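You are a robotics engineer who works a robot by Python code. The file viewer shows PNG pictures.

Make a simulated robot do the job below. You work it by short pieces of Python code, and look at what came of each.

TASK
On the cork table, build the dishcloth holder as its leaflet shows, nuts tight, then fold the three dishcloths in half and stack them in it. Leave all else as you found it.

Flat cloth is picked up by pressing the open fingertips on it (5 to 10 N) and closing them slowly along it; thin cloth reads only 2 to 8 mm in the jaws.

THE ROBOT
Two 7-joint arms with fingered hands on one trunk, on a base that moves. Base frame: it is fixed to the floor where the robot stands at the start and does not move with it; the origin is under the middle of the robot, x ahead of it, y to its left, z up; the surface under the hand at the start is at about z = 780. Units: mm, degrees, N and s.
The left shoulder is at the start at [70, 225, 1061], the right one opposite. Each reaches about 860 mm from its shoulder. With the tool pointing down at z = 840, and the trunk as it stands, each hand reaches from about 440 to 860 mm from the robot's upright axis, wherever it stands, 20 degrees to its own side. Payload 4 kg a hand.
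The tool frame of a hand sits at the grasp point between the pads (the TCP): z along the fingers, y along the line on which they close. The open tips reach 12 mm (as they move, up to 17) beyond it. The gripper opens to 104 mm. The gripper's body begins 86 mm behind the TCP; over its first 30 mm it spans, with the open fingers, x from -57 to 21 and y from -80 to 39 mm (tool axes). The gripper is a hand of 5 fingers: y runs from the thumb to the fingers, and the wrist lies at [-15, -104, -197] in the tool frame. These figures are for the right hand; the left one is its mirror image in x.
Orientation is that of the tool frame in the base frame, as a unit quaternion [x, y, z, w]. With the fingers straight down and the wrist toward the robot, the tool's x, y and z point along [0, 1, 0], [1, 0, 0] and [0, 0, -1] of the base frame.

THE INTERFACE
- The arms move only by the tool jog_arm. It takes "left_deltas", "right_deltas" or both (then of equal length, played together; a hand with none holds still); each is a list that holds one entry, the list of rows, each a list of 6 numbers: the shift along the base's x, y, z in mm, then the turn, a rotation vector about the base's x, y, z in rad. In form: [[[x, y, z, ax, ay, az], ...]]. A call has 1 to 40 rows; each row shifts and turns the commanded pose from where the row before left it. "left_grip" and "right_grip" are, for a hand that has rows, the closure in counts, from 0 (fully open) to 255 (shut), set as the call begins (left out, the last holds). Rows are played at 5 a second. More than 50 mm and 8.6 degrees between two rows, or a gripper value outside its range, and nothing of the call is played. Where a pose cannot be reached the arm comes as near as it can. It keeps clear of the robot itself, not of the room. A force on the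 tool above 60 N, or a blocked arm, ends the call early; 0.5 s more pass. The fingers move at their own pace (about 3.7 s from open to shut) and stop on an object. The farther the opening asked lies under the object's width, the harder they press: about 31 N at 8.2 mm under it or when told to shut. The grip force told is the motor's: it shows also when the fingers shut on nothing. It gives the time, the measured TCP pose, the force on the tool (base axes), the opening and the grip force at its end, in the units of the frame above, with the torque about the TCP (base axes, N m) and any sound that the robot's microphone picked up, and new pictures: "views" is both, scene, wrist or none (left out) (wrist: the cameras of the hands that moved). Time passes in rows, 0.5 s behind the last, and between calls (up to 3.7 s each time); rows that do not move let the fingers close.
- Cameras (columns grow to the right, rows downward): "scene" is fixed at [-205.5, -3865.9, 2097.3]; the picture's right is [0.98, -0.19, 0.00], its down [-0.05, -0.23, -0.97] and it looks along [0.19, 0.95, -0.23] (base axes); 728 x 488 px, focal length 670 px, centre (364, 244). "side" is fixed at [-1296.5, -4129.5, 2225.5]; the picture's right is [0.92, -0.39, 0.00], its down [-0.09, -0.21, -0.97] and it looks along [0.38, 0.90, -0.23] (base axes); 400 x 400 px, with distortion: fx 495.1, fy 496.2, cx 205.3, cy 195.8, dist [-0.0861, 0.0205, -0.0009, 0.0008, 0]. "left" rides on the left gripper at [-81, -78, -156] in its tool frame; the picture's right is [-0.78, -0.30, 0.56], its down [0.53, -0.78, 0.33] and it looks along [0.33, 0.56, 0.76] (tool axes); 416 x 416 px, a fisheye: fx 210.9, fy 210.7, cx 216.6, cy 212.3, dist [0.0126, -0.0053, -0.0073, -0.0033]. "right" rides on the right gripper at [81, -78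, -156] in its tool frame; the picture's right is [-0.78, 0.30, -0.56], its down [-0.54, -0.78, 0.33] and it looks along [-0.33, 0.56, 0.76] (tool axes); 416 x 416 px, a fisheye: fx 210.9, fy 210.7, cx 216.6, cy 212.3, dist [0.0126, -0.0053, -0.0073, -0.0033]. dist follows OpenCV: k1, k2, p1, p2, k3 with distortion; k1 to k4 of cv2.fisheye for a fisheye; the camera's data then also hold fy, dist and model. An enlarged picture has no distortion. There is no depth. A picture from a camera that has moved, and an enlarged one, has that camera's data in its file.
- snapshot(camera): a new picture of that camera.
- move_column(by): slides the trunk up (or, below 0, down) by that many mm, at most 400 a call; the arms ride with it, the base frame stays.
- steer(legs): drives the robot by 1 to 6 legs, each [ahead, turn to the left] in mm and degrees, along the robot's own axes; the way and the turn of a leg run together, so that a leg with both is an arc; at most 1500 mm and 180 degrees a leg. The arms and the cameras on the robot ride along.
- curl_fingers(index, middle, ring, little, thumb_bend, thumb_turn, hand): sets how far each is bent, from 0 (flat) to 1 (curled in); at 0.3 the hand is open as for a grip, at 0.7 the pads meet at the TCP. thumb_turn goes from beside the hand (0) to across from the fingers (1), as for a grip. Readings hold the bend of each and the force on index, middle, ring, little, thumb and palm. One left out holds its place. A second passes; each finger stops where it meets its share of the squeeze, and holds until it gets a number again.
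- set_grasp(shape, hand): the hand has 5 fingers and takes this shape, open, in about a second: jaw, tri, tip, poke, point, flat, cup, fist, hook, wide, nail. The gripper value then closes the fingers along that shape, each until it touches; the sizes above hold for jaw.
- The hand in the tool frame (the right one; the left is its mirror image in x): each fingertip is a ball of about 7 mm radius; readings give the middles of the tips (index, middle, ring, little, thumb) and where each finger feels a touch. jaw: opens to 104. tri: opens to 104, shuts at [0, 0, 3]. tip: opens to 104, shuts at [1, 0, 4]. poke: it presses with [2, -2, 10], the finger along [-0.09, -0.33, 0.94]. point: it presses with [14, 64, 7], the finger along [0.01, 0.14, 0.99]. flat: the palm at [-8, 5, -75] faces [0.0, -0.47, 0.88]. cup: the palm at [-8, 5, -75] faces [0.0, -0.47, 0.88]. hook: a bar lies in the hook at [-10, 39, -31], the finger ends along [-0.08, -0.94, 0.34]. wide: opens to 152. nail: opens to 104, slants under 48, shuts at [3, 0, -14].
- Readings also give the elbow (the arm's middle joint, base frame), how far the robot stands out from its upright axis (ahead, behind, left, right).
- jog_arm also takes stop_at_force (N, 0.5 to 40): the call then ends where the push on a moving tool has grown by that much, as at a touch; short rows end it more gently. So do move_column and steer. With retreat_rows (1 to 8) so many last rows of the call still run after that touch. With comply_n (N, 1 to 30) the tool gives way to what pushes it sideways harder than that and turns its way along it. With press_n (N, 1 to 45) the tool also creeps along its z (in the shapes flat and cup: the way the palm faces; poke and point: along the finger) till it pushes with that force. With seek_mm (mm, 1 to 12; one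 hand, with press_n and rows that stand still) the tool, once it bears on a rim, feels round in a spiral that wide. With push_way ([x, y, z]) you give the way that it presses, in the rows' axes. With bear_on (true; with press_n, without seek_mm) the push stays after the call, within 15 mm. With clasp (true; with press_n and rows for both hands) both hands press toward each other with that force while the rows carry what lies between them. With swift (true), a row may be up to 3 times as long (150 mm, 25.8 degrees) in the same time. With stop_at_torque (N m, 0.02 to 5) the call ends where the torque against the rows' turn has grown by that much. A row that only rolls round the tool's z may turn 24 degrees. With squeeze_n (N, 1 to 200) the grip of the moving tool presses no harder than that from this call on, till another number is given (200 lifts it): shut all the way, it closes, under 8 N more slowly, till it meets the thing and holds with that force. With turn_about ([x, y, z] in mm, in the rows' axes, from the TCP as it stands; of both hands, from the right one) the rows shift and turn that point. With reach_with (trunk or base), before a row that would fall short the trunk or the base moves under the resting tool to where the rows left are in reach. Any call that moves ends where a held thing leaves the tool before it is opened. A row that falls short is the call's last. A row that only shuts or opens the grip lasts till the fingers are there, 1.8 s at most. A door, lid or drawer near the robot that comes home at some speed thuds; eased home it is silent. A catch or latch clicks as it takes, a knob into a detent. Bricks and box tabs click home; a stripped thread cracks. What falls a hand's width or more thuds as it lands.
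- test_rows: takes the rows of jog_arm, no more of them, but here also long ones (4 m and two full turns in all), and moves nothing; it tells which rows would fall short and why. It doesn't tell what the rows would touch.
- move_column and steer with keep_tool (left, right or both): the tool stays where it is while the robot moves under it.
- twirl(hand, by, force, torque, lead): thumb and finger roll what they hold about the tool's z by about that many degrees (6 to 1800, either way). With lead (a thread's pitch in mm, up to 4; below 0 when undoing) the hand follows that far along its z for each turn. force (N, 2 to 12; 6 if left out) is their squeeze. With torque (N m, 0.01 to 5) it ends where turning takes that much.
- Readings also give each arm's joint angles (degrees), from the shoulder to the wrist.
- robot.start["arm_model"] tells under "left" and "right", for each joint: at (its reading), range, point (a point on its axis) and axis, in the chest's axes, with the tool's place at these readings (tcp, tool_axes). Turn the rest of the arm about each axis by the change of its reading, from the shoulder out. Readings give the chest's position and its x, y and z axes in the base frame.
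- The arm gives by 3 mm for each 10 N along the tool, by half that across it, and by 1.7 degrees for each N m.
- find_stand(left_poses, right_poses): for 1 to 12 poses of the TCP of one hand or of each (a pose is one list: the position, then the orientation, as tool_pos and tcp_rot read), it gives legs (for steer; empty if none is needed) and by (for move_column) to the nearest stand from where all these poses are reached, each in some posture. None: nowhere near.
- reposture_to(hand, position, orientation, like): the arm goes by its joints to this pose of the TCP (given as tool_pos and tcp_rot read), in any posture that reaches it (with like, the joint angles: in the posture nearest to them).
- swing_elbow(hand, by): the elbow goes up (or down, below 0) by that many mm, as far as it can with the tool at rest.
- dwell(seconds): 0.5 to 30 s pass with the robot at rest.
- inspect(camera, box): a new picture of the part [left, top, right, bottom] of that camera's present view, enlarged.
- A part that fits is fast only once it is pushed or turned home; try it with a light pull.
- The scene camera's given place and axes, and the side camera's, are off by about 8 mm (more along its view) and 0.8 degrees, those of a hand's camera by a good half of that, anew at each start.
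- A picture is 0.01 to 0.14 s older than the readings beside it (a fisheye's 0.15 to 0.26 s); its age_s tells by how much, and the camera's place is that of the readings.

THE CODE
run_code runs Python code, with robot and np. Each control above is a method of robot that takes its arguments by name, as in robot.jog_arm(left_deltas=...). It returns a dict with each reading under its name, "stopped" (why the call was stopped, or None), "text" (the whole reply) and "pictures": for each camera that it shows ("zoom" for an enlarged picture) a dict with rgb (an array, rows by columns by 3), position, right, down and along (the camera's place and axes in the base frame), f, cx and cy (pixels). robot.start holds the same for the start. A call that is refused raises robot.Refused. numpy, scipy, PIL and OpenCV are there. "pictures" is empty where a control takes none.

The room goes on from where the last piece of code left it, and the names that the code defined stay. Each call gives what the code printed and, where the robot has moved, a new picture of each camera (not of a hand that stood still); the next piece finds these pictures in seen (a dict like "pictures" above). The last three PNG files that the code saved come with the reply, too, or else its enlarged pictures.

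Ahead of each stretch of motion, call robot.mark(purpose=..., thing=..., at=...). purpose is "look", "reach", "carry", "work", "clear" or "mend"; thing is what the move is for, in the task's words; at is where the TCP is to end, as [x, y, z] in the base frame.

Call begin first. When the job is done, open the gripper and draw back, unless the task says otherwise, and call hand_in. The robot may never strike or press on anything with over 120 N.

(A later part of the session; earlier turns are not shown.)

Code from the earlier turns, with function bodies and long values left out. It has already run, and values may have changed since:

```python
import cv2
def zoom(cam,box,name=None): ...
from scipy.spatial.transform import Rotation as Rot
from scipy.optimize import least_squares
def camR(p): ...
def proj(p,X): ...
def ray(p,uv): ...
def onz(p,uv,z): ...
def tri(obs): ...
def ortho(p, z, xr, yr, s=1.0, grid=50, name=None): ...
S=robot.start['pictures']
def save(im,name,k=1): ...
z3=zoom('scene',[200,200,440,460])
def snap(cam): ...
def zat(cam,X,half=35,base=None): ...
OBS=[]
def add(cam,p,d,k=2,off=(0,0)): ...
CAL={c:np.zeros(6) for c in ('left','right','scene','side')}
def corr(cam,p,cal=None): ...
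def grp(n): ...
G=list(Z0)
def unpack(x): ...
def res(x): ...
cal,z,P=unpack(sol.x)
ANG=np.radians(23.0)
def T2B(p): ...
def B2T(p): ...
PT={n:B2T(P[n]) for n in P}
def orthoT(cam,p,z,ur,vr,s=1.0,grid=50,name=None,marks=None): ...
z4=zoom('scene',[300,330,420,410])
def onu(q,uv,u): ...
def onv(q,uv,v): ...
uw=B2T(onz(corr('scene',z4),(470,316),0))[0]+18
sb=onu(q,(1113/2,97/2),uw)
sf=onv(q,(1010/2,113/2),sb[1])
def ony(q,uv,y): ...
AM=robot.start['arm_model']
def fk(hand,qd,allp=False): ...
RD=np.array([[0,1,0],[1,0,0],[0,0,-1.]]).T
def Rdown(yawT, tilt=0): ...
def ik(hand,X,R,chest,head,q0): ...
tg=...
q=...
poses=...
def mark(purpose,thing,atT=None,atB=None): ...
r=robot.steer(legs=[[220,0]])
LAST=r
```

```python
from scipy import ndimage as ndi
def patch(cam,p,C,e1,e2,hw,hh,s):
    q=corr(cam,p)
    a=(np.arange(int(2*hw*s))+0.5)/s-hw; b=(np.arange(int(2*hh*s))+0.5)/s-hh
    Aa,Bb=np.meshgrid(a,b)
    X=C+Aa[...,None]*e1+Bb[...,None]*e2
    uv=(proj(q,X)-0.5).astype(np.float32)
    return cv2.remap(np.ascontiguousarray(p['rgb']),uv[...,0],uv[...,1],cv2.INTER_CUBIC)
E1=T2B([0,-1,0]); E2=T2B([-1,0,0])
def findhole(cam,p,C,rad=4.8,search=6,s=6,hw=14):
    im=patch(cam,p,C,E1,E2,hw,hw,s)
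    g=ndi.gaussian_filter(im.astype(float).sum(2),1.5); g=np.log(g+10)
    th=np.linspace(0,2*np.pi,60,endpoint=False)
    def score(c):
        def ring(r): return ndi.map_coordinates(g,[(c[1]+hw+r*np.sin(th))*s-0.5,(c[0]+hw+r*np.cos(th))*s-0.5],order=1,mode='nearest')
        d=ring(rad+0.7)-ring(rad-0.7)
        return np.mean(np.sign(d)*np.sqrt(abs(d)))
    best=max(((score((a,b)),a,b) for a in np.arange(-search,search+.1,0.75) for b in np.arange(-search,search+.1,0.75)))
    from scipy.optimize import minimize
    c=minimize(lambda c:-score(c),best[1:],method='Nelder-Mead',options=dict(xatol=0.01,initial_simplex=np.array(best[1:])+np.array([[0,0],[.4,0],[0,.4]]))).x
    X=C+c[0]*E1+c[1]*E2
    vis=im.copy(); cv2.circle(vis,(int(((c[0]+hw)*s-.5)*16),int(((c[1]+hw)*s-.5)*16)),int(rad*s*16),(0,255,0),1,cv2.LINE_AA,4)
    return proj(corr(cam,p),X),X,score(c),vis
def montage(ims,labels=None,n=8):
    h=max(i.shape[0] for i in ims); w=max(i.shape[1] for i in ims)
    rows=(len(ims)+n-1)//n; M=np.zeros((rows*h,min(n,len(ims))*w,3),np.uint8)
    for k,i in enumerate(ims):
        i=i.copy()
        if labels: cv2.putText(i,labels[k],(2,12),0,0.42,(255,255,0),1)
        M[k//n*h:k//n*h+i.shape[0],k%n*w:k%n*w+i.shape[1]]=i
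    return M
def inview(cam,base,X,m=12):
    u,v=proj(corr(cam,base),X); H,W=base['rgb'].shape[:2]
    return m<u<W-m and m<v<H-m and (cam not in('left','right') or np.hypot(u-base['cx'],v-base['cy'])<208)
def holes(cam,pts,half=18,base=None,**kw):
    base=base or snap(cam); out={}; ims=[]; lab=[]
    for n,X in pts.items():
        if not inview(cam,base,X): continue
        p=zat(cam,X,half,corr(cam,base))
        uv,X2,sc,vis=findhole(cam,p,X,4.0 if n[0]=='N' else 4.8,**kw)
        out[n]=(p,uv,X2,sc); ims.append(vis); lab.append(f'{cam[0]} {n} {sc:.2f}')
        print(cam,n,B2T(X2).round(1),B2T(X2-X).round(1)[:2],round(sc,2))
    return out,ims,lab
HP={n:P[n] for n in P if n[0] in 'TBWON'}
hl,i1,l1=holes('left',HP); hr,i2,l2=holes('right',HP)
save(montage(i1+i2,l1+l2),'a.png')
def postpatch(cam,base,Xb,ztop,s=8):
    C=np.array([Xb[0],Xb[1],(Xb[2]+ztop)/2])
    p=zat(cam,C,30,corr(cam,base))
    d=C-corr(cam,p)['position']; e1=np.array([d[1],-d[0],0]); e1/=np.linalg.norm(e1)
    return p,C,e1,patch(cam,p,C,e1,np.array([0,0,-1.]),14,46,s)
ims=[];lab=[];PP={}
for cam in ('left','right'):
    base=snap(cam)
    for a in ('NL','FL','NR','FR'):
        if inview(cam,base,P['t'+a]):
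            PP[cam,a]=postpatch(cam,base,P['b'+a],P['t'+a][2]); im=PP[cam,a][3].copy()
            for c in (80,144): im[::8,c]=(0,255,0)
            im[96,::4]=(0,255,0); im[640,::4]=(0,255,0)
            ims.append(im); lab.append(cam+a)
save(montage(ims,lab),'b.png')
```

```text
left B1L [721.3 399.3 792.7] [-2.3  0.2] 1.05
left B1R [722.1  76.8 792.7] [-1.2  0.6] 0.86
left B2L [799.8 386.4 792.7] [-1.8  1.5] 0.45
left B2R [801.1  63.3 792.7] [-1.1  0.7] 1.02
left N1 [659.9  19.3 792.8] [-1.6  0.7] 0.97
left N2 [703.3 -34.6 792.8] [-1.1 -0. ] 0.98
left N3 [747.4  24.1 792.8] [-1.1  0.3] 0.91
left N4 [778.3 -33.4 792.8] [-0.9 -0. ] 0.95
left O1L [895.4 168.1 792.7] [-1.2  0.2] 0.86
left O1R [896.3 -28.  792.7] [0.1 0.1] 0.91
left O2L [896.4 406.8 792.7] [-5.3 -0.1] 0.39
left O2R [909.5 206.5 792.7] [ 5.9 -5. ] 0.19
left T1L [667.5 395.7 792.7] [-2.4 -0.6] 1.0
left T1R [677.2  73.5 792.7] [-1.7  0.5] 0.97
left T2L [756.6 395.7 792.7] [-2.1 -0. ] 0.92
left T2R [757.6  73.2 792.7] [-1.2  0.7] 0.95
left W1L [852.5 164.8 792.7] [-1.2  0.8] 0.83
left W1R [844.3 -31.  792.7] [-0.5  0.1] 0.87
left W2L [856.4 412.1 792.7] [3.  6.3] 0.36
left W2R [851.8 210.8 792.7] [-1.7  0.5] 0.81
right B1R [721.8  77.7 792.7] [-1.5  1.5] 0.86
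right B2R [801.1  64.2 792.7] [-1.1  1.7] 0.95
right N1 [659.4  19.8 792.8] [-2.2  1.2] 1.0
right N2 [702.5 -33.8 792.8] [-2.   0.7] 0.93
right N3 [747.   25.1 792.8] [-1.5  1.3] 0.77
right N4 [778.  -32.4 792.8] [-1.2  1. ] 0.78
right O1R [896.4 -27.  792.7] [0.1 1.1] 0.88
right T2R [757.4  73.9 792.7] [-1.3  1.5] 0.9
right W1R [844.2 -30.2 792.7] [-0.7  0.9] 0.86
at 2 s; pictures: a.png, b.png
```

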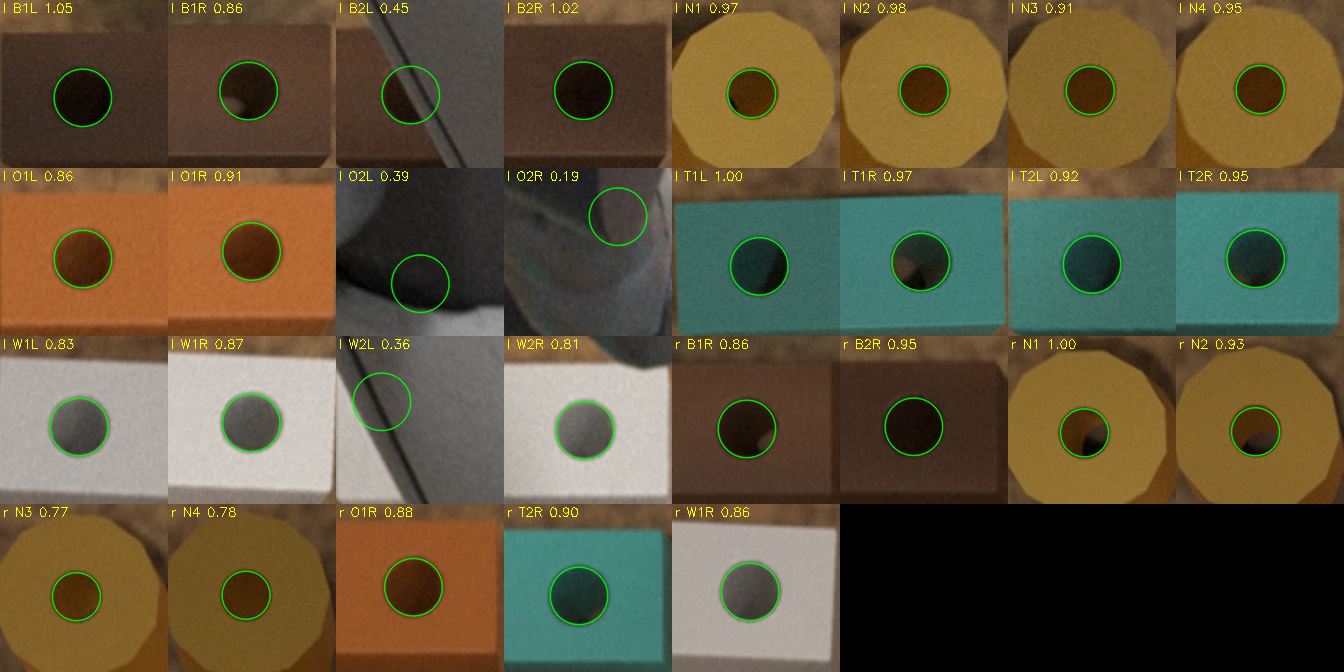

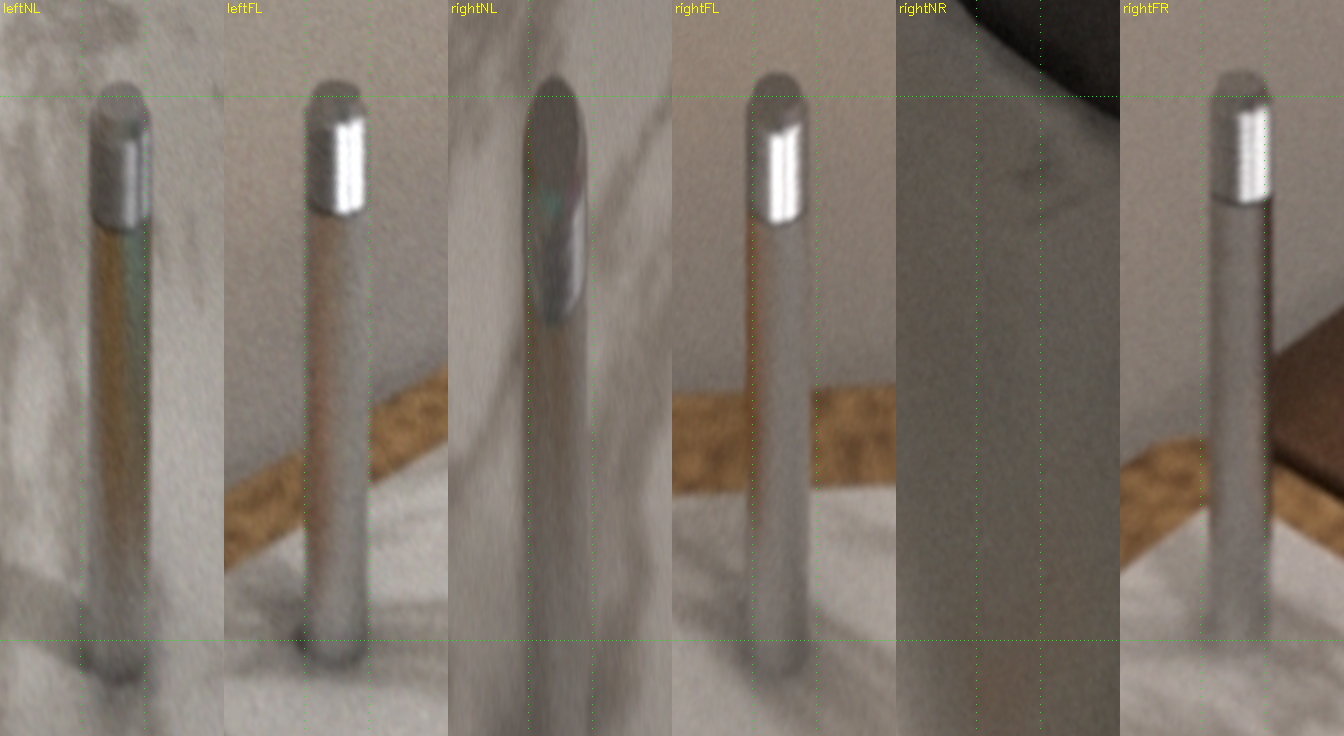

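```python
def findpost(cam,base,Xb,ztop,zr=None,s=8,search=5):
    p,C,e1,im=postpatch(cam,base,Xb,ztop,s)
    g=ndi.gaussian_filter(im.astype(float),(3,1.2,0)); gx=np.sqrt((np.gradient(g,axis=1)**2).sum(2))
    out=[]; vis=im.copy()
    for z0,z1 in (zr or [(ztop-22,ztop-5),(Xb[2]+8,Xb[2]+30)]):
        r0=int((C[2]-z1+46)*s); r1=int((C[2]-z0+46)*s)
        pr=np.sqrt(gx[r0:r1]).mean(0); xs=(np.arange(len(pr))+.5)/s-14
        cs=np.arange(-search,search,0.05); sc=np.array([np.interp(c-3.85,xs,pr)+np.interp(c+3.85,xs,pr) for c in cs])
        c=cs[sc.argmax()]; X=C+e1*c; X[2]=(z0+z1)/2
        out.append((p,proj(corr(cam,p),X),round(c,2)))
        for d in (-3.85,3.85): vis[r0:r1:6,int((c+d+14)*s)]=(0,255,0)
    return out,vis
VOBS=[]  # (view, cam, pic, name, uv, kind)
for cam,p,n,uv in OBS: VOBS.append((cam+'0',cam,p,n,np.array(uv),'pt' if n[0] in 'TBWON' else 'rough'))
def addholes(view,cam,h,skip=(),minsc=0.7):
    for n,(p,uv,X,sc) in h.items():
        if sc>minsc and n not in skip: VOBS.append((view,cam,p,n,uv,'pt'))
addholes('left1','left',hl); addholes('right1','right',hr)
ims=[];lab=[]
for cam,aa in (('left',('NL','FL')),('right',('NL','FL','FR'))):
    base=snap(cam)
    for a in aa:
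        o,vis=findpost(cam,base,P['b'+a],P['t'+a][2]); ims.append(vis); lab.append(cam+a); print(cam,a,[x[2] for x in o])
        for p,uv,c in o: VOBS.append((cam+'1',cam,p,'t'+a,uv,'line'))
save(montage(ims,lab),'a.png')
def bundle(verbose=True):
    global P,PT,VC
    nm=sorted({o[3] for o in VOBS if o[3][0] not in 'bt'}); views=sorted({o[0] for o in VOBS if o[1]!='scene'})
    D=[]
    for view,cam,p,n,uv,kind in VOBS:
        R=camR(p); D.append((R,R@ray(p,uv),np.array(p['position'],float)))
    Rs=np.array([d[0] for d in D]); dc=np.array([d[1] for d in D]); os_=np.array([d[2] for d in D])
    cams=('left','right','scene'); ci=np.array([cams.index(o[1]) for o in VOBS]); vi=np.array([views.index(o[0]) if o[0] in views else len(views) for o in VOBS])
    line=np.array([o[5]=='line' for o in VOBS]); sig=np.array([{'pt':0.25,'rough':1.2,'line':0.25}[o[5]]*(2 if o[1]=='scene' or o[0][-1]=='0' else 1) for o in VOBS])
    def unp(x):
        cal=x[:18].reshape(3,6); z=dict(zip(G,x[18:23])); cx,cy,a,L,W=x[23:28]
        Q={n:np.r_[x[28+2*i:30+2*i],z[grp(n)]] for i,n in enumerate(nm)}
        eu=np.array([np.cos(a),np.sin(a)]); ev=np.array([-eu[1],eu[0]])
        for k,(su,sv) in dict(NL=(-1,1),NR=(-1,-1),FL=(1,1),FR=(1,-1)).items():
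            xy=np.array([cx,cy])+eu*su*W/2+ev*sv*L/2; Q['b'+k]=np.r_[xy,z['pb']]; Q['t'+k]=np.r_[xy,z['pt']]
        vc=np.vstack([x[28+2*len(nm):].reshape(-1,6),np.zeros(6)])
        return cal,z,Q,vc
    def rs(x):
        cal,z,Q,vc=unp(x); c=cal[ci]+vc[vi]
        d=np.einsum('nji,nj->ni',Rs,Rot.from_rotvec(-c[:,:3]).apply(dc)); o=os_+np.einsum('nji,nj->ni',Rs,c[:,3:])
        X=np.array([Q[v[3]] for v in VOBS]); e1=np.cross(d,[0,0,1.]); e1/=np.linalg.norm(e1,axis=1)[:,None]; e2=np.cross(d,e1)
        r=[((X-o)*e1).sum(1)/sig,((X-o)*e2).sum(1)/sig*(~line)]
        r+=[(cal[:2,:3]/np.radians(0.3)).ravel(),(cal[:2,3:]/2.8).ravel(),cal[2,:3]/np.radians(.5),cal[2,3:]/[6,6,15],(vc[:,:3]/np.radians(.06)).ravel(),(vc[:,3:]/0.4).ravel(),[(z['cloth']-781)/3]]
        for k in ('T1','T2','B1','B2','W1','W2','O1','O2'):
            r.append([(np.linalg.norm(Q[k+'L']-Q[k+'R'])-(x[26] if k[0] in 'TB' else x[27]))/0.1])
        return np.concatenate(r)
    cen=np.mean([P['b'+k] for k in ('NL','NR','FL','FR')],0)
    x0=np.r_[np.concatenate([CAL[c] for c in cams]),[P['T1R'][2],P['N1'][2],P['bNL'][2],P['tNL'][2],P['CtFL'][2]],cen[:2],ANG,323,195,np.concatenate([P[n][:2] for n in nm]),np.zeros(6*len(views))]
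    s=least_squares(rs,x0,loss='soft_l1',f_scale=2,x_scale='jac')
    cal,z,Q,vc=unp(s.x); P=Q; PT={n:B2T(P[n]) for n in P}; VC=dict(zip(views,vc))
    for i,c in enumerate(cams): CAL[c]=cal[i].copy()
    if verbose:
        print({c:(np.degrees(CAL[c][:3]).round(2),CAL[c][3:].round(1)) for c in cams},{k:round(v,1) for k,v in z.items()})
        print('plate',np.degrees(s.x[25]).round(2),s.x[26:28].round(2),'rms',np.sqrt(np.mean(s.fun[:2*len(VOBS)]**2)).round(2))
        for v in views: print(v,np.degrees(VC[v][:3]).round(2),VC[v][3:].round(1))
        print({n:PT[n][:2].round(1).tolist() for n in PT if n[0]!='b'})
bundle()
```

```text
left NL [np.float64(1.2), np.float64(1.0)]
left FL [np.float64(-0.25), np.float64(0.15)]
right NL [np.float64(-0.85), np.float64(-0.7)]
right FL [np.float64(-0.8), np.float64(-0.7)]
right FR [np.float64(1.0), np.float64(0.95)]
{'left': (array([ 0.19, -0.11, -0.13]), array([ 0.5, -2.6, -3.2])), 'right': (array([ 0.24,  0.26, -0.14]), array([-4.6,  0.4,  2.2])), 'scene': (array([-0.36, -0.28, -0.52]), array([-0.2, -3. , 19.8]))} {'slat': np.float64(794.7), 'nut': np.float64(794.7), 'pb': np.float64(799.6), 'pt': np.float64(866.4), 'cloth': np.float64(781.7)}
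plate 23.07 [320.69 194.22] rms 0.3
left0 [-0.02 -0.01  0.03] [ 0.   0.  -0.2]
left1 [ 0.03  0.   -0.03] [ 0.  -0.1  0.1]
right0 [-0.01 -0.   -0.01] [ 0.1  0.1 -0.2]
right1 [0.02 0.01 0.01] [-0.2 -0.1  0.2]
{'B1L': [720.8, 397.8], 'B1R': [721.4, 77.1], 'B2L': [799.1, 384.4], 'B2R': [799.8, 63.7], 'CgFL': [630.1, 387.3], 'CgFR': [630.0, 140.2], 'CpFL': [630.7, -178.1], 'CpFR': [632.6, -424.1], 'CpNL': [381.5, -175.1], 'CpNR': [381.4, -422.7], 'CtFL': [635.2, 100.0], 'CtFR': [627.3, -146.4], 'CtNL': [384.4, 110.0], 'CtNR': [377.6, -135.2], 'N1': [659.9, 19.9], 'N2': [702.7, -33.0], 'N3': [746.5, 25.1], 'N4': [777.1, -31.7], 'O1L': [893.6, 168.0], 'O1R': [894.0, -26.3], 'O2L': [898.5, 406.0], 'O2R': [900.7, 211.8], 'T1L': [667.2, 394.3], 'T1R': [677.0, 73.8], 'T2L': [755.9, 394.2], 'T2R': [756.7, 73.5], 'W1L': [851.0, 164.6], 'W1R': [842.5, -29.4], 'W2L': [850.2, 404.5], 'W2R': [850.4, 210.3], 'tNL': [698.5, -85.8], 'tNR': [698.9, -406.5], 'tFL': [892.7, -85.6], 'tFR': [893.1, -406.2]}
at 2 s; pictures: a.png
```

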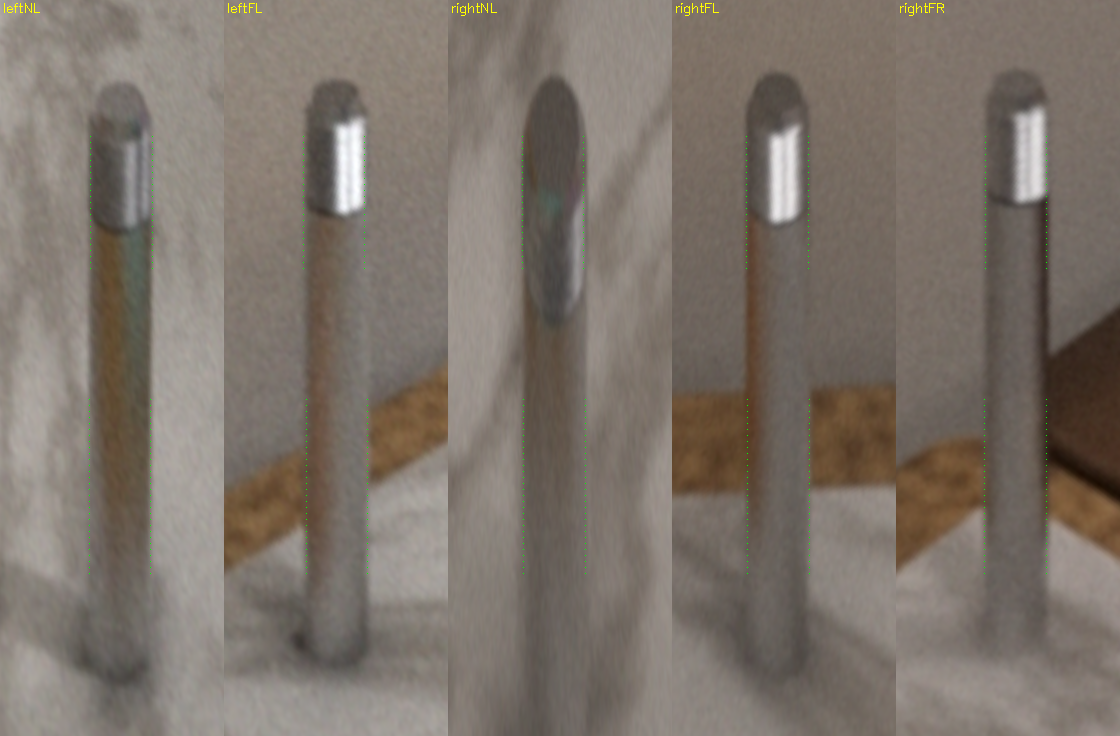

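```python
from scipy.spatial.transform import Slerp
from scipy.interpolate import PchipInterpolator
CT={}
for h in ('left','right'):
    p=S[h]; Rt=Rot.from_quat(robot.start[h+'_tcp_rot']).as_matrix()
    CT[h]=(camR(p)@Rt, Rt.T@(np.array(p['position'])-robot.start[h+'_tool_pos']))
    print(h,CT[h])
def vcam(h,X,R):
    p=dict(S[h]); Rc=CT[h][0]@R.T; p['right'],p['down'],p['along']=Rc; p['position']=X+R@CT[h][1]; return p
def pose(h): return np.array(LAST[h+'_tool_pos'],float),Rot.from_quat(LAST[h+'_tcp_rot']).as_matrix()
def path(h,wps,n=None,v=42,w=7.5,ease=True,start=None,rnd=25):
    X0,R0=start or pose(h)
    Xs=[X0]+[np.array(a[0],float) for a in wps]; Rs=[R0]
    for a in wps: Rs.append(Rs[-1] if a[1] is None else a[1])
    Rr=Rot.from_matrix(np.array(Rs))
    L=[max(np.linalg.norm(Xs[i+1]-Xs[i])/v,np.degrees((Rr[i+1]*Rr[i].inv()).magnitude())/w,1e-3) for i in range(len(wps))]
    t=np.r_[0,np.cumsum(L)]
    # dense polyline, corners rounded
    td=np.linspace(0,t[-1],600); Xd=np.stack([np.interp(td,t,[x[k] for x in Xs]) for k in range(3)],1)
    if len(wps)>1 and rnd:
        sg=rnd/v/2/(td[1]-td[0]); m=min(599,int(4*sg)+1)
        Xp=np.vstack([2*Xd[0]-Xd[m:0:-1],Xd,2*Xd[-1]-Xd[-2:-m-2:-1]]); Xd=ndi.gaussian_filter1d(Xp,sg,axis=0)[m:m+600]; Xd[0]=Xs[0]; Xd[-1]=Xs[-1]
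    nn=int(np.ceil(t[-1]))+(2 if ease and t[-1]>1.2 else 0); n=max(n or 1,nn)
    wt=np.ones(n)
    if ease and n>=4: wt[0]=wt[-1]=0.35; wt[1]=wt[-2]=0.75
    s=np.r_[0,np.cumsum(wt)]/wt.sum()*t[-1]; s[-1]=t[-1]
    Xq=np.stack([np.interp(s,td,Xd[:,k]) for k in range(3)],1); Rq=Slerp(t,Rr)(np.clip(s,0,t[-1]))
    return [[float(a) for a in np.r_[Xq[i+1]-Xq[i],(Rq[i+1]*Rq[i].inv()).as_rotvec()]] for i in range(n)]
def yawT(R): y=B2T(R[:,1]); return np.degrees(np.arctan2(y[1],y[0]))
def show(r,hands=('left',)):
    print('t',r['time_s'],'stopped',r['stopped'], [l for l in r['text'].split('\n') if ':' not in l or 'sound' in l or 'short' in l])
    for h in hands:
        R=Rot.from_quat(r[h+'_tcp_rot']).as_matrix()
        print(h,'T',B2T(r[h+'_tool_pos']).round(1),'yaw',yawT(R).round(2),'zax',B2T(R[:,2]).round(3),'F',B2T(r[h+'_wrist_force']).round(1),'gap',r[h+'_finger_gap'],'gf',r[h+'_grasp_force'],'ff',r[h+'_finger forces'])
        print('   tips',r[h+'_fingertips'],'q',np.round(r[h+'_joint angles']).tolist(),'elb',B2T(r[h+'_elbow']).round(0),'chestz',r['chest position'][2])
def jog(left=None,right=None,lg=None,rg=None,quiet=False,**kw):
    global LAST
    a={}
    if left is not None: a['left_deltas']=[left]
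    if right is not None: a['right_deltas']=[right]
    if lg is not None: a['left_grip']=int(lg)
    if rg is not None: a['right_grip']=int(rg)
    r=robot.jog_arm(**a,**kw); LAST=r
    if not quiet: show(r,[h for h,x in (('left',left),('right',right)) if x is not None])
    return r
def both(lw,rw,**kw):
    a=path('left',lw,**kw); b=path('right',rw,**kw); n=max(len(a),len(b))
    return path('left',lw,n=n,**kw),path('right',rw,n=n,**kw)
def test(left=None,right=None):
    a={}
    if left is not None: a['left_deltas']=[left]
    if right is not None: a['right_deltas']=[right]
    r=robot.test_rows(**a); print(r['text']); return r
def cnt(gap): return int(round(255*(1-gap/104)))
ims=[]
for pT,y,tl in [((520,-450,950),25,0),((540,-440,930),20,0),((560,-470,950),35,0),((500,-380,940),10,0)]:
    X=T2B(pT); R=Rdown(y,tl); c=vcam('right',X,R); im=S['right']['rgb'].copy()
    for a in ('NL','FL','NR','FR'):
        u=proj(c,P['b'+a]); v=proj(c,P['t'+a]); cv2.line(im,tuple(u.astype(int)),tuple(v.astype(int)),(255,0,0),2)
    ims.append(im)
    q,e,mg,el=ik('right',X,R,np.array([220,0,1061.]),0,np.array(LAST['right_joint angles'])); print(q.round(0),e.round(1),mg.round(0),B2T(el).round(0),B2T(c['position']).round(0))
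save(montage(ims,n=4),'a.png')
```

```text
left (array([[-0.77603857, -0.29551094,  0.55716911],
       [ 0.53455672, -0.77700379,  0.3324368 ],
       [ 0.3346838 ,  0.55582227,  0.76095227]]), array([ -81.4,  -78.1, -154.7]))
right (array([[-0.77553869,  0.29788062, -0.55660298],
       [-0.53642682, -0.77579947,  0.33223704],
       [-0.33284532,  0.55623944,  0.76145366]]), array([  81.58241713,  -77.03109253, -156.4       ]))
[  78.   70.  -59.  126.  -86.   72. -172.] 0.0 0.0 [ 175. -651. 1046.] [ 416. -409. 1106.]
[  93.   69.  -80.  127.  -92.   64. -163.] 0.0 9.0 [ 187. -651. 1072.] [ 440. -390. 1086.]
[  79.   61.  -59.  121.  -90.   76. -172.] 52.8 0.0 [ 227. -647. 1038.] [ 450. -447. 1106.]
[ 101.   66.  -82.  141. -100.   71. -133.] 0.0 3.0 [ 203. -649. 1092.] [ 410. -313. 1096.]
at 2 s; pictures: a.png
```

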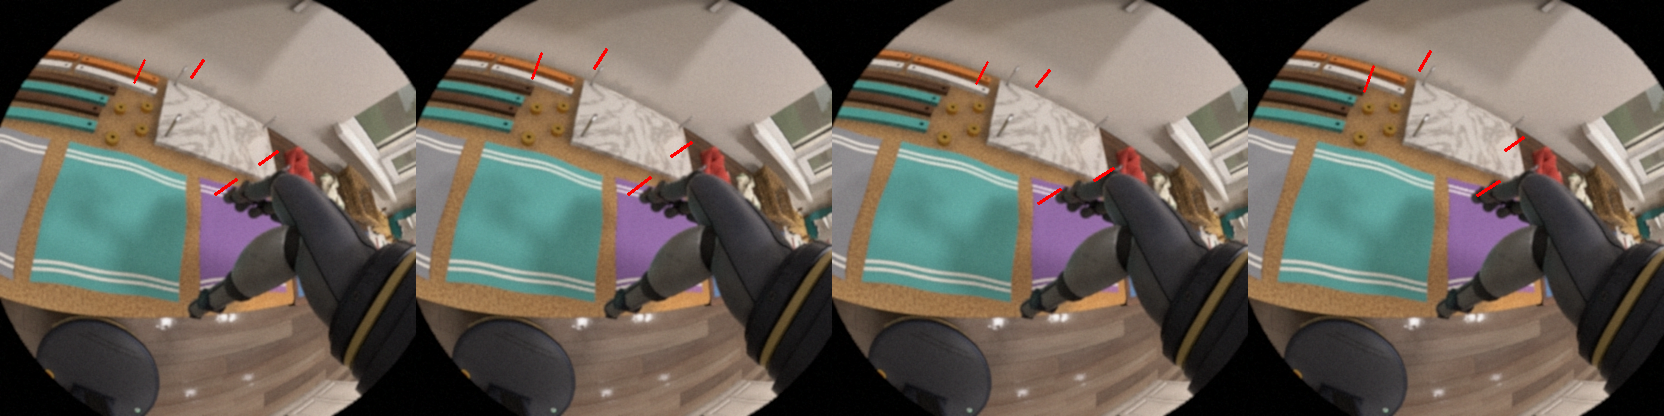

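```python
ims=[]
for pT,y,tl in [((490,-500,930),25,0),((500,-520,920),28,0),((520,-520,920),30,0)]:
    X=T2B(pT); R=Rdown(y,tl); c=vcam('right',X,R); im=S['right']['rgb'].copy()
    for a in ('NL','FL','NR','FR'):
        u=proj(c,P['b'+a]); v=proj(c,P['t'+a]); cv2.line(im,tuple(u.astype(int)),tuple(v.astype(int)),(255,0,0),2)
    ims.append(im)
    q,e,mg,el=ik('right',X,R,np.array([220,0,1061.]),0,np.array([80,70,-70,125,70,-60,20.])); print(q.round(0),e.round(1),mg.round(0),B2T(el).round(0),B2T(c['position']).round(0))
save(montage(ims,n=4),'a.png')
XR=T2B((500,-520,920)); RR=Rdown(28)
qR,_,_,_=ik('right',XR,RR,np.array([220,0,1061.]),0,np.array([80,70,-70,125,70,-60,20.]))
q0=np.array(LAST['right_joint angles'])
for s in np.linspace(0,1,9):
    x,r,pts=fk('right',q0+(qR-q0)*s,True); print(B2T(x+[220,0,1061]).round(0),B2T(pts[5]+[220,0,1061]).round(0),B2T(pts[3]+[220,0,1061]).round(0))
rows=path('left',[(T2B((799.5,221,850)),Rdown(0.1))]); test(left=rows)
test(right=path('right',[(XR,RR)]));
```

```text
[ 71.  81. -56. 125.  99. -67.  -5.] 0.0 19.0 [ 114. -645. 1050.] [ 386. -459. 1086.]
[ 68.  80. -55. 120. 101. -67. -13.] 0.0 24.0 [ 120. -645. 1044.] [ 394. -484. 1076.]
[ 72.  76. -59. 116. 101. -68. -15.] 0.0 28.0 [ 143. -649. 1041.] [ 412. -488. 1076.]
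[ 633. -181.  968.] [ 531. -155. 1166.] [ 460. -457. 1169.]
[ 570. -123.  970.] [ 545. -216. 1172.] [ 441. -506. 1140.]
[ 544.  -87. 1056.] [ 552. -279. 1171.] [ 412. -550. 1111.]
[ 583. -121. 1167.] [ 550. -342. 1163.] [ 375. -586. 1084.]
[ 658. -229. 1226.] [ 539. -403. 1152.] [ 330. -615. 1061.]
[ 715. -370. 1194.] [ 518. -459. 1139.] [ 280. -635. 1044.]
[ 708. -484. 1092.] [ 489. -509. 1127.] [ 226. -647. 1035.]
[ 628. -533.  981.] [ 454. -550. 1120.] [ 172. -650. 1035.]
[ 500. -520.  920.] [ 415. -582. 1117.] [ 120. -645. 1044.]
every row is in reach
left fingertips at the last pose, as now bent (base frame): [[707.0, 533.0, 846.0], [701.0, 549.0, 845.0], [695.0, 565.0, 849.0], [687.0, 577.0, 868.0], [597.0, 492.0, 848.0]]
right hand would fall short: row 9, 10, 11 (row 9: joint 7 at its end (1 is at the shoulder); short by 6.0 mm and 1.0 degrees; another posture of the arm reaches the last pose; with reach_with the robot looks for a place from which the rows are in reach)
right fingertips at the last pose, as now bent (base frame): [[697.0, -235.0, 916.0], [711.0, -245.0, 915.0], [724.0, -256.0, 919.0], [735.0, -267.0, 938.0], [628.0, -330.0, 918.0]]
at 2 s; pictures: scene, side, a.png
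```

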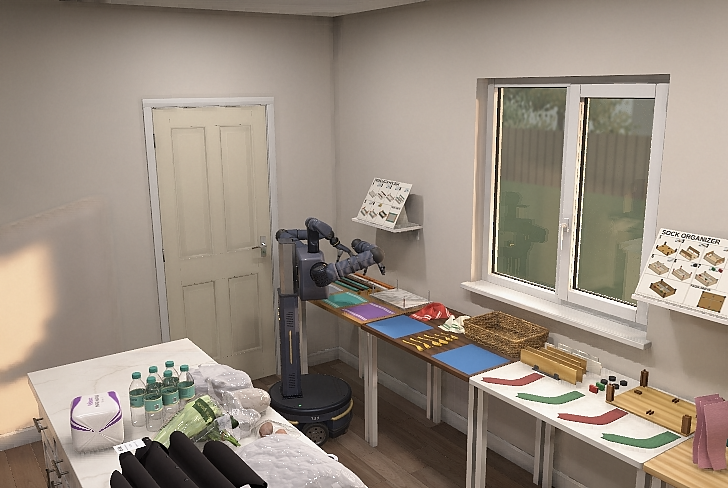

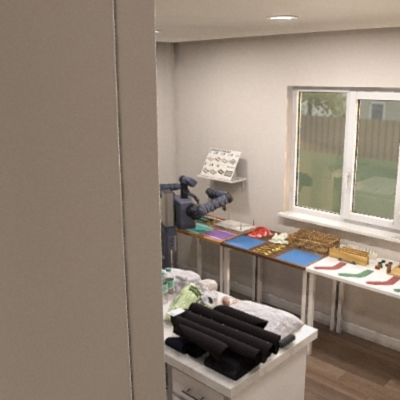

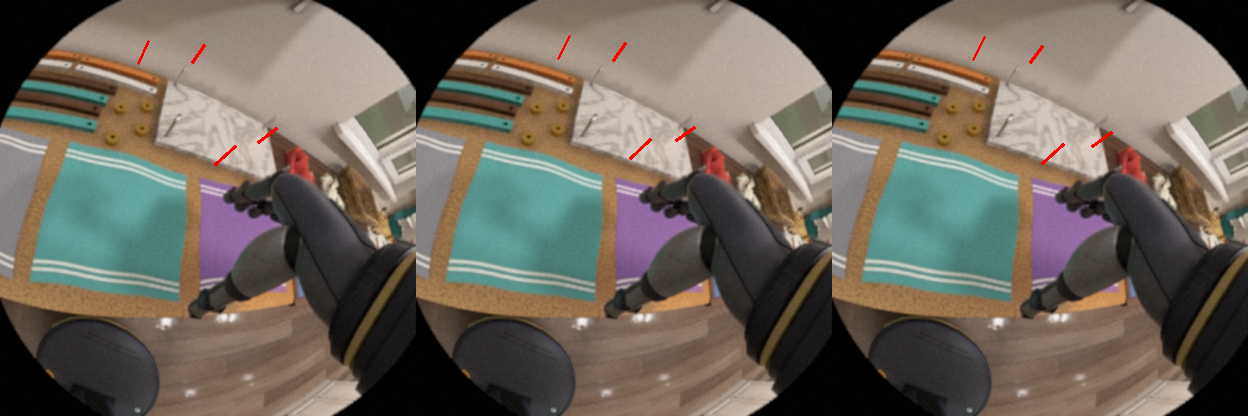

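```python
ims=[]
for pT,y in [((490,-480,925),20),((490,-490,925),22),((480,-470,930),20)]:
    X=T2B(pT); R=Rdown(y); c=vcam('right',X,R); im=S['right']['rgb'].copy()
    for a in ('NL','FL','NR','FR'):
        u=proj(c,P['b'+a]); v=proj(c,P['t'+a]); cv2.line(im,tuple(u.astype(int)),tuple(v.astype(int)),(255,0,0),2)
    ims.append(im); print(B2T(c['position']).round(0))
    a,b=both([(T2B((799.5,221,850)),Rdown(0.1))],[(X,R)]); test(a,b)
save(montage(ims,n=4),'a.png')
```

```text
[ 390. -430. 1081.]
every row is in reach
left fingertips at the last pose, as now bent (base frame): [[707.0, 533.0, 846.0], [701.0, 549.0, 845.0], [695.0, 565.0, 849.0], [687.0, 578.0, 868.0], [597.0, 493.0, 848.0]]
right fingertips at the last pose, as now bent (base frame): [[679.0, -207.0, 921.0], [691.0, -219.0, 920.0], [703.0, -231.0, 924.0], [711.0, -243.0, 943.0], [597.0, -291.0, 922.0]]
[ 388. -443. 1081.]
right hand would fall short: row 11 (row 11: joint 7 at its end (1 is at the shoulder); short by 12.0 mm and 2.0 degrees; another posture of the arm reaches the last pose; with reach_with the robot looks for a place from which the rows are in reach)
left fingertips at the last pose, as now bent (base frame): [[706.0, 533.0, 846.0], [701.0, 549.0, 845.0], [695.0, 565.0, 849.0], [686.0, 578.0, 869.0], [596.0, 493.0, 848.0]]
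right fingertips at the last pose, as now bent (base frame): [[681.0, -215.0, 921.0], [694.0, -226.0, 920.0], [706.0, -238.0, 924.0], [715.0, -250.0, 943.0], [602.0, -301.0, 922.0]]
[ 380. -420. 1086.]
every row is in reach
left fingertips at the last pose, as now bent (base frame): [[707.0, 533.0, 846.0], [701.0, 549.0, 845.0], [695.0, 565.0, 849.0], [687.0, 578.0, 868.0], [597.0, 493.0, 848.0]]
right fingertips at the last pose, as now bent (base frame): [[665.0, -201.0, 926.0], [678.0, -213.0, 925.0], [689.0, -225.0, 929.0], [698.0, -238.0, 948.0], [584.0, -285.0, 927.0]]
at 2 s; pictures: scene, side, a.png
```

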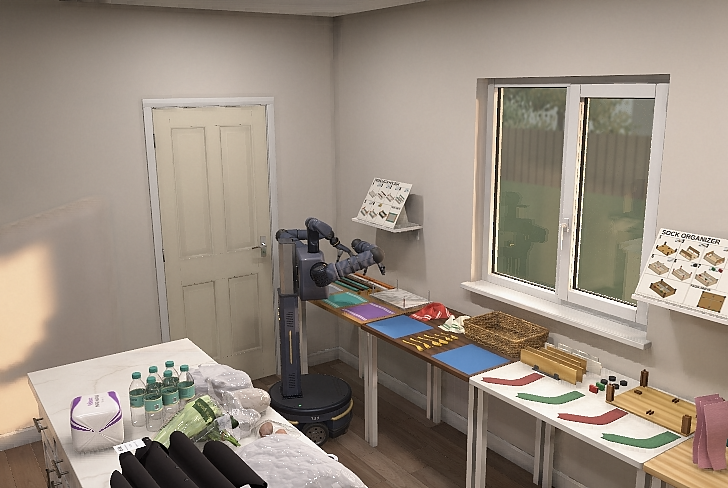

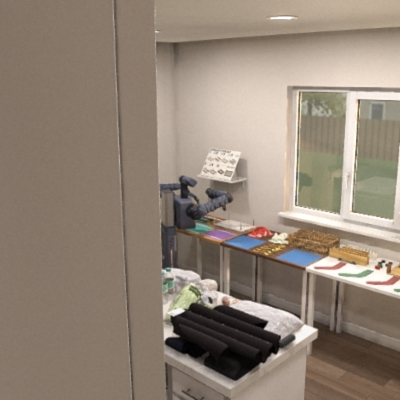

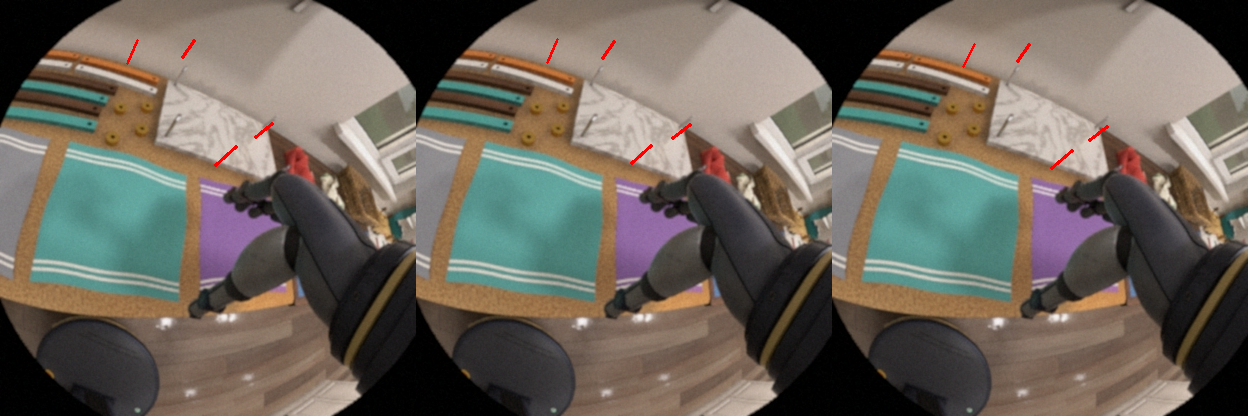

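```python
a,b=both([(T2B((799.5,221,835)),Rdown(0.1))],[(T2B((480,-470,930)),Rdown(19))])
mark('reach','brown slat',(799.5,221,835))
r=jog(a,b,lg=cnt(31))
```

```text
t 4.3 stopped None []
left T [800.4 220.4 834.6] yaw 0.26 zax [-0.006 -0.002 -1.   ] F [-0.2  0.7  0.5] gap 30.2 gf 0.1 ff [0.0, 0.0, 0.1, 0.1, 0.1, 0.0]
   tips [[-5.6, 21.9, 4.1], [11.1, 21.7, 4.5], [26.5, 23.4, 0.2], [43.4, 24.7, -12.2], [0.1, -22.6, 3.6]] q [51.0, 103.0, -63.0, 117.0, 63.0, -50.0, 52.0] elb [ 449.  408. 1103.] chestz 1061.4
right T [ 481.  -470.3  929.3] yaw 18.84 zax [-0.001  0.001 -1.   ] F [ 0.5 -0.6  1.5] gap 103.6 gf 0.1 ff [0.1, 0.0, 0.0, 0.0, 0.0, 0.0]
   tips [[6.1, 58.4, 2.3], [-10.8, 59.5, 4.4], [-28.0, 59.0, 0.0], [-43.4, 57.1, -18.8], [0.2, -59.1, 2.0]] q [95.0, 83.0, -81.0, 133.0, -86.0, 63.0, -170.0] elb [ 108. -643. 1070.] chestz 1061.4
at 4 s; pictures: scene, right, left, side
```

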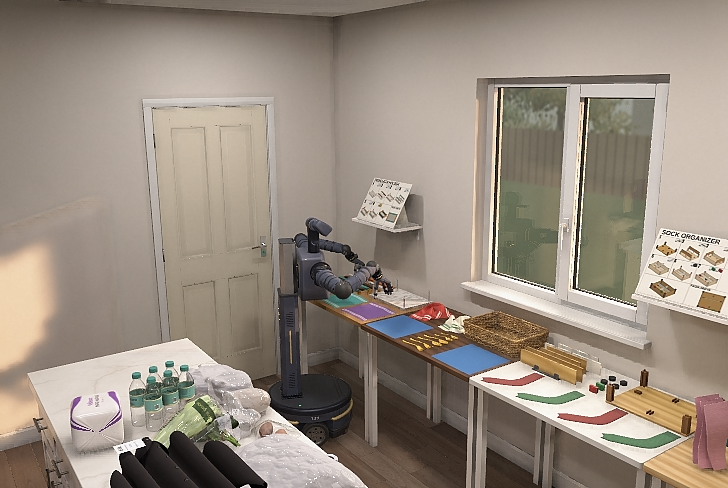

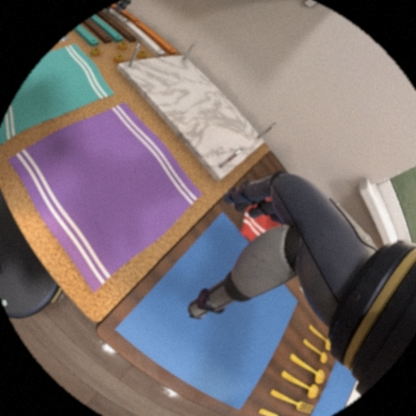

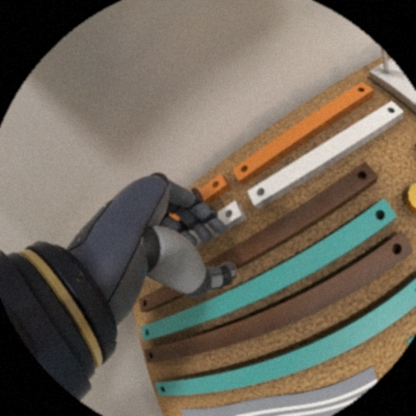

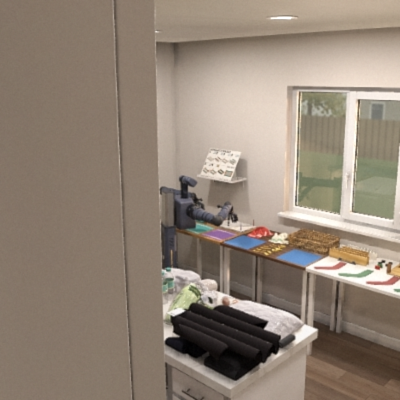

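```python
HP={n:P[n] for n in P if n[0] in 'TBWON'}
hl,i1,l1=holes('left',HP,half=22); hr,i2,l2=holes('right',{n:HP[n] for n in HP if n[0]=='N'})
save(montage(i1+i2,l1+l2),'a.png')
ims=[];lab=[];PO=[]
for cam,aa in (('left',('FL',)),('right',('NL','FL','NR','FR'))):
    base=snap(cam)
    for a in aa:
        o,vis=findpost(cam,base,P['b'+a],P['t'+a][2]); ims.append(vis); lab.append(cam+a); print(cam,a,[x[2] for x in o])
        for p,uv,c in o: PO.append((cam+'2',cam,p,'t'+a,uv,'line'))
save(montage(ims,lab),'b.png')
def tipsview(cam='left',half=55,k=2):
    X,R=pose(cam); p=zat(cam,X,half); q=corr(cam,p); im=cv2.resize(p['rgb'],None,fx=k,fy=k,interpolation=cv2.INTER_CUBIC)
    for t in LAST[cam+'_fingertips']:
        W=X+R@np.array(t); u=proj(q,W)*k; rr=7*p['f']/((W-q['position'])@camR(q)[2])*k
        cv2.circle(im,(int(u[0]),int(u[1])),int(rr),(0,255,0),1,cv2.LINE_AA)
    return im
save(tipsview(),'c.png')
```

```text
left B1L [725.7 394.9 794.7] [ 4.9 -2.9] 1.01
left B1R [726.1  77.8 794.7] [4.7 0.7] 1.08
left B2L [802.9 381.6 794.7] [ 3.8 -2.8] 1.0
left B2R [803.2  64.6 794.7] [3.4 0.8] 0.95
left O1L [895.6 167.3 794.7] [ 2.  -0.7] 0.91
left O1R [895.7 -24.1 794.7] [1.6 2.2] 0.95
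left O2L [892.9 404.7 794.7] [-5.6 -1.3] 0.08
left O2R [902.6 210.2 794.7] [ 1.9 -1.6] 0.89
left T1L [672.7 391.3 794.7] [ 5.5 -3. ] 0.91
left T2L [760.4 391.3 794.7] [ 4.5 -2.8] 0.87
left T2R [760.8  74.3 794.7] [4.1 0.8] 1.1
left W1L [853.7 163.9 794.7] [ 2.7 -0.7] 0.9
left W1R [845.1 -27.2 794.7] [2.6 2.2] 0.84
left W2L [846.3 405.4 794.7] [-3.8  0.9] 0.09
left W2R [852.6 210.7 794.7] [2.1 0.4] 0.85
right N1 [658.3  15.2 794.7] [-1.6 -4.7] 0.8
right N2 [700.7 -37.6 794.7] [-1.9 -4.6] 0.89
right N3 [744.2  20.4 794.7] [-2.2 -4.7] 0.83
right N4 [774.5 -36.  794.7] [-2.6 -4.3] 0.86
left FL [np.float64(-3.6), np.float64(-3.4)]
right NL [np.float64(3.75), np.float64(1.8)]
right FL [np.float64(2.1), np.float64(2.05)]
right NR [np.float64(2.3), np.float64(2.3)]
right FR [np.float64(2.5), np.float64(2.4)]
at 4 s; pictures: a.png, b.png, c.png
```

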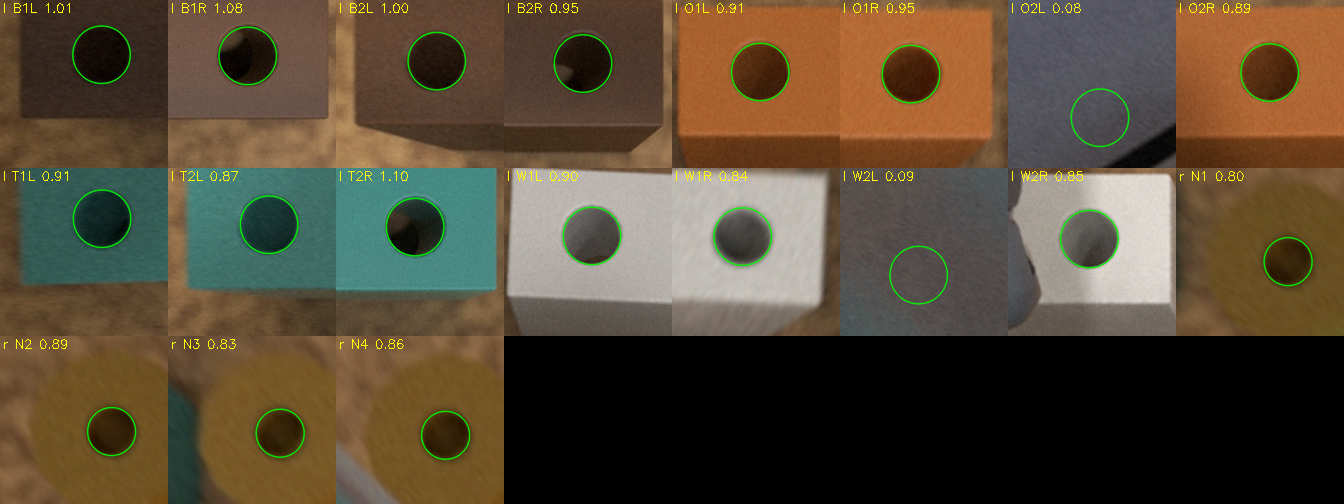

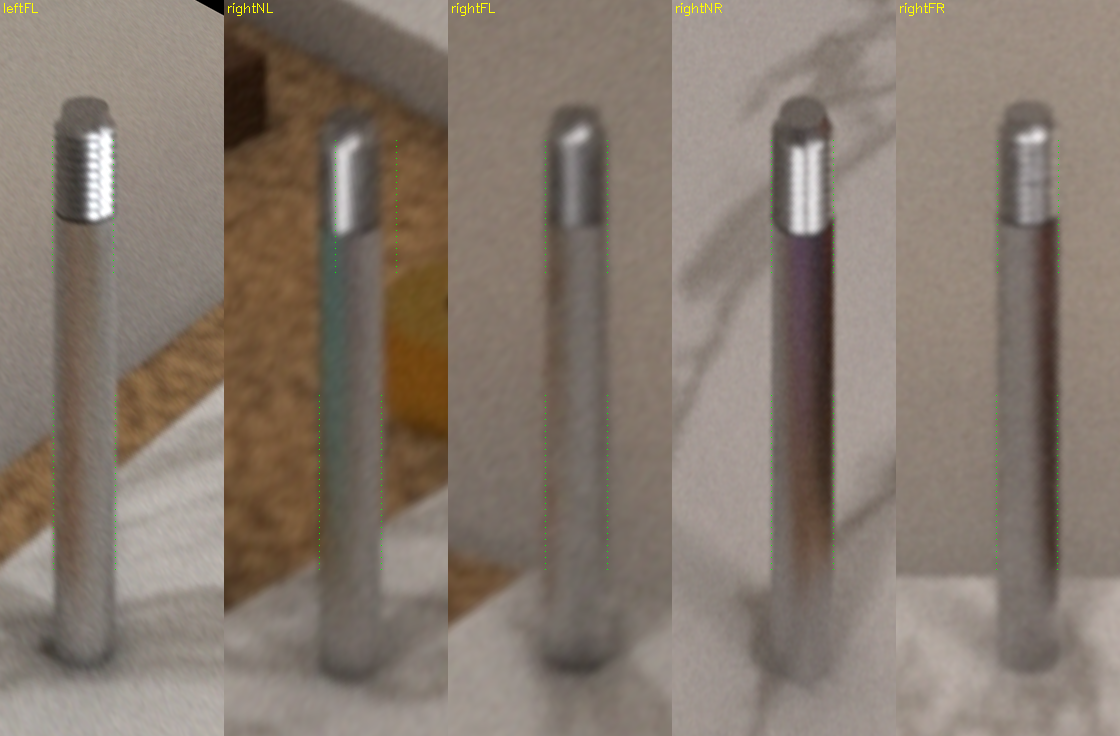

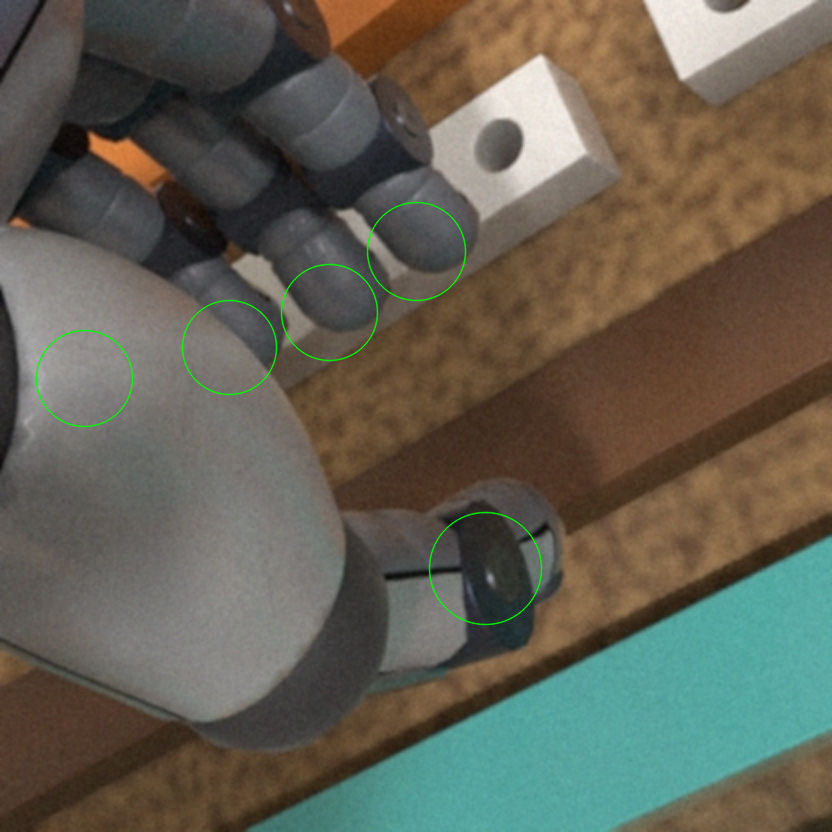

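```python
addholes('left2','left',hl); addholes('right2','right',hr)
VOBS+= [o for k,o in enumerate(PO) if k!=2]
bundle()
save(tipsview(),'c.png')
r=robot.snapshot(camera='left'); print(r['text']); print(r.keys()); print(r['pictures']['left']['position'],seen['left']['position'],hl['B1L'][0]['position'])
```

```text
{'left': (array([ 0.23, -0.22, -0.15]), array([-3.1,  0.9, -3.5])), 'right': (array([ 0.2 ,  0.27, -0.22]), array([-6.9,  0. ,  0.9])), 'scene': (array([-0.36, -0.26, -0.56]), array([ 0.7, -3. , -2.4]))} {'slat': np.float64(792.3), 'nut': np.float64(792.5), 'pb': np.float64(797.2), 'pt': np.float64(864.4), 'cloth': np.float64(779.5)}
plate 23.01 [323.23 195.66] rms 0.44
left0 [ 0.01 -0.01  0.  ] [ 0.1  0.3 -0.1]
left1 [ 0.    0.   -0.04] [-0.1 -0.5  1.3]
left2 [0.   0.   0.03] [-0.1  0.2 -1. ]
right0 [0.03 0.04 0.03] [-0.2  0.5 -0.2]
right1 [ 0.03 -0.   -0.  ] [-0.1 -0.2  0.5]
right2 [-0.06 -0.02 -0.04] [ 0.2 -0.2 -0.1]
{'B1L': [722.8, 404.0], 'B1R': [723.1, 80.7], 'B2L': [801.6, 390.4], 'B2R': [802.0, 67.2], 'CgFL': [631.0, 392.6], 'CgFR': [631.1, 144.2], 'CpFL': [631.5, -176.4], 'CpFR': [633.2, -424.2], 'CpNL': [380.4, -173.9], 'CpNR': [380.6, -422.9], 'CtFL': [636.2, 103.7], 'CtFR': [628.1, -144.5], 'CtNL': [383.7, 113.6], 'CtNR': [376.6, -133.7], 'N1': [661.0, 23.1], 'N2': [704.0, -30.2], 'N3': [748.2, 28.4], 'N4': [778.9, -28.8], 'O1L': [896.2, 172.1], 'O1R': [896.6, -23.5], 'O2L': [901.1, 411.4], 'O2R': [903.2, 215.8], 'T1L': [668.8, 400.5], 'T1R': [678.3, 77.4], 'T2L': [758.1, 400.3], 'T2R': [758.6, 77.1], 'W1L': [853.5, 168.8], 'W1R': [844.9, -26.6], 'W2L': [853.1, 411.0], 'W2R': [852.8, 215.4], 'tNL': [700.0, -83.3], 'tNR': [700.1, -406.6], 'tFL': [895.7, -83.3], 'tFR': [895.7, -406.5]}
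taken
dict_keys(['stopped', 'text', 'taken', 'pictures'])
[612.1 411.  989.7] [611.9 411.  989.8] [612.1 411.  989.7]
at 4 s; pictures: c.png
```

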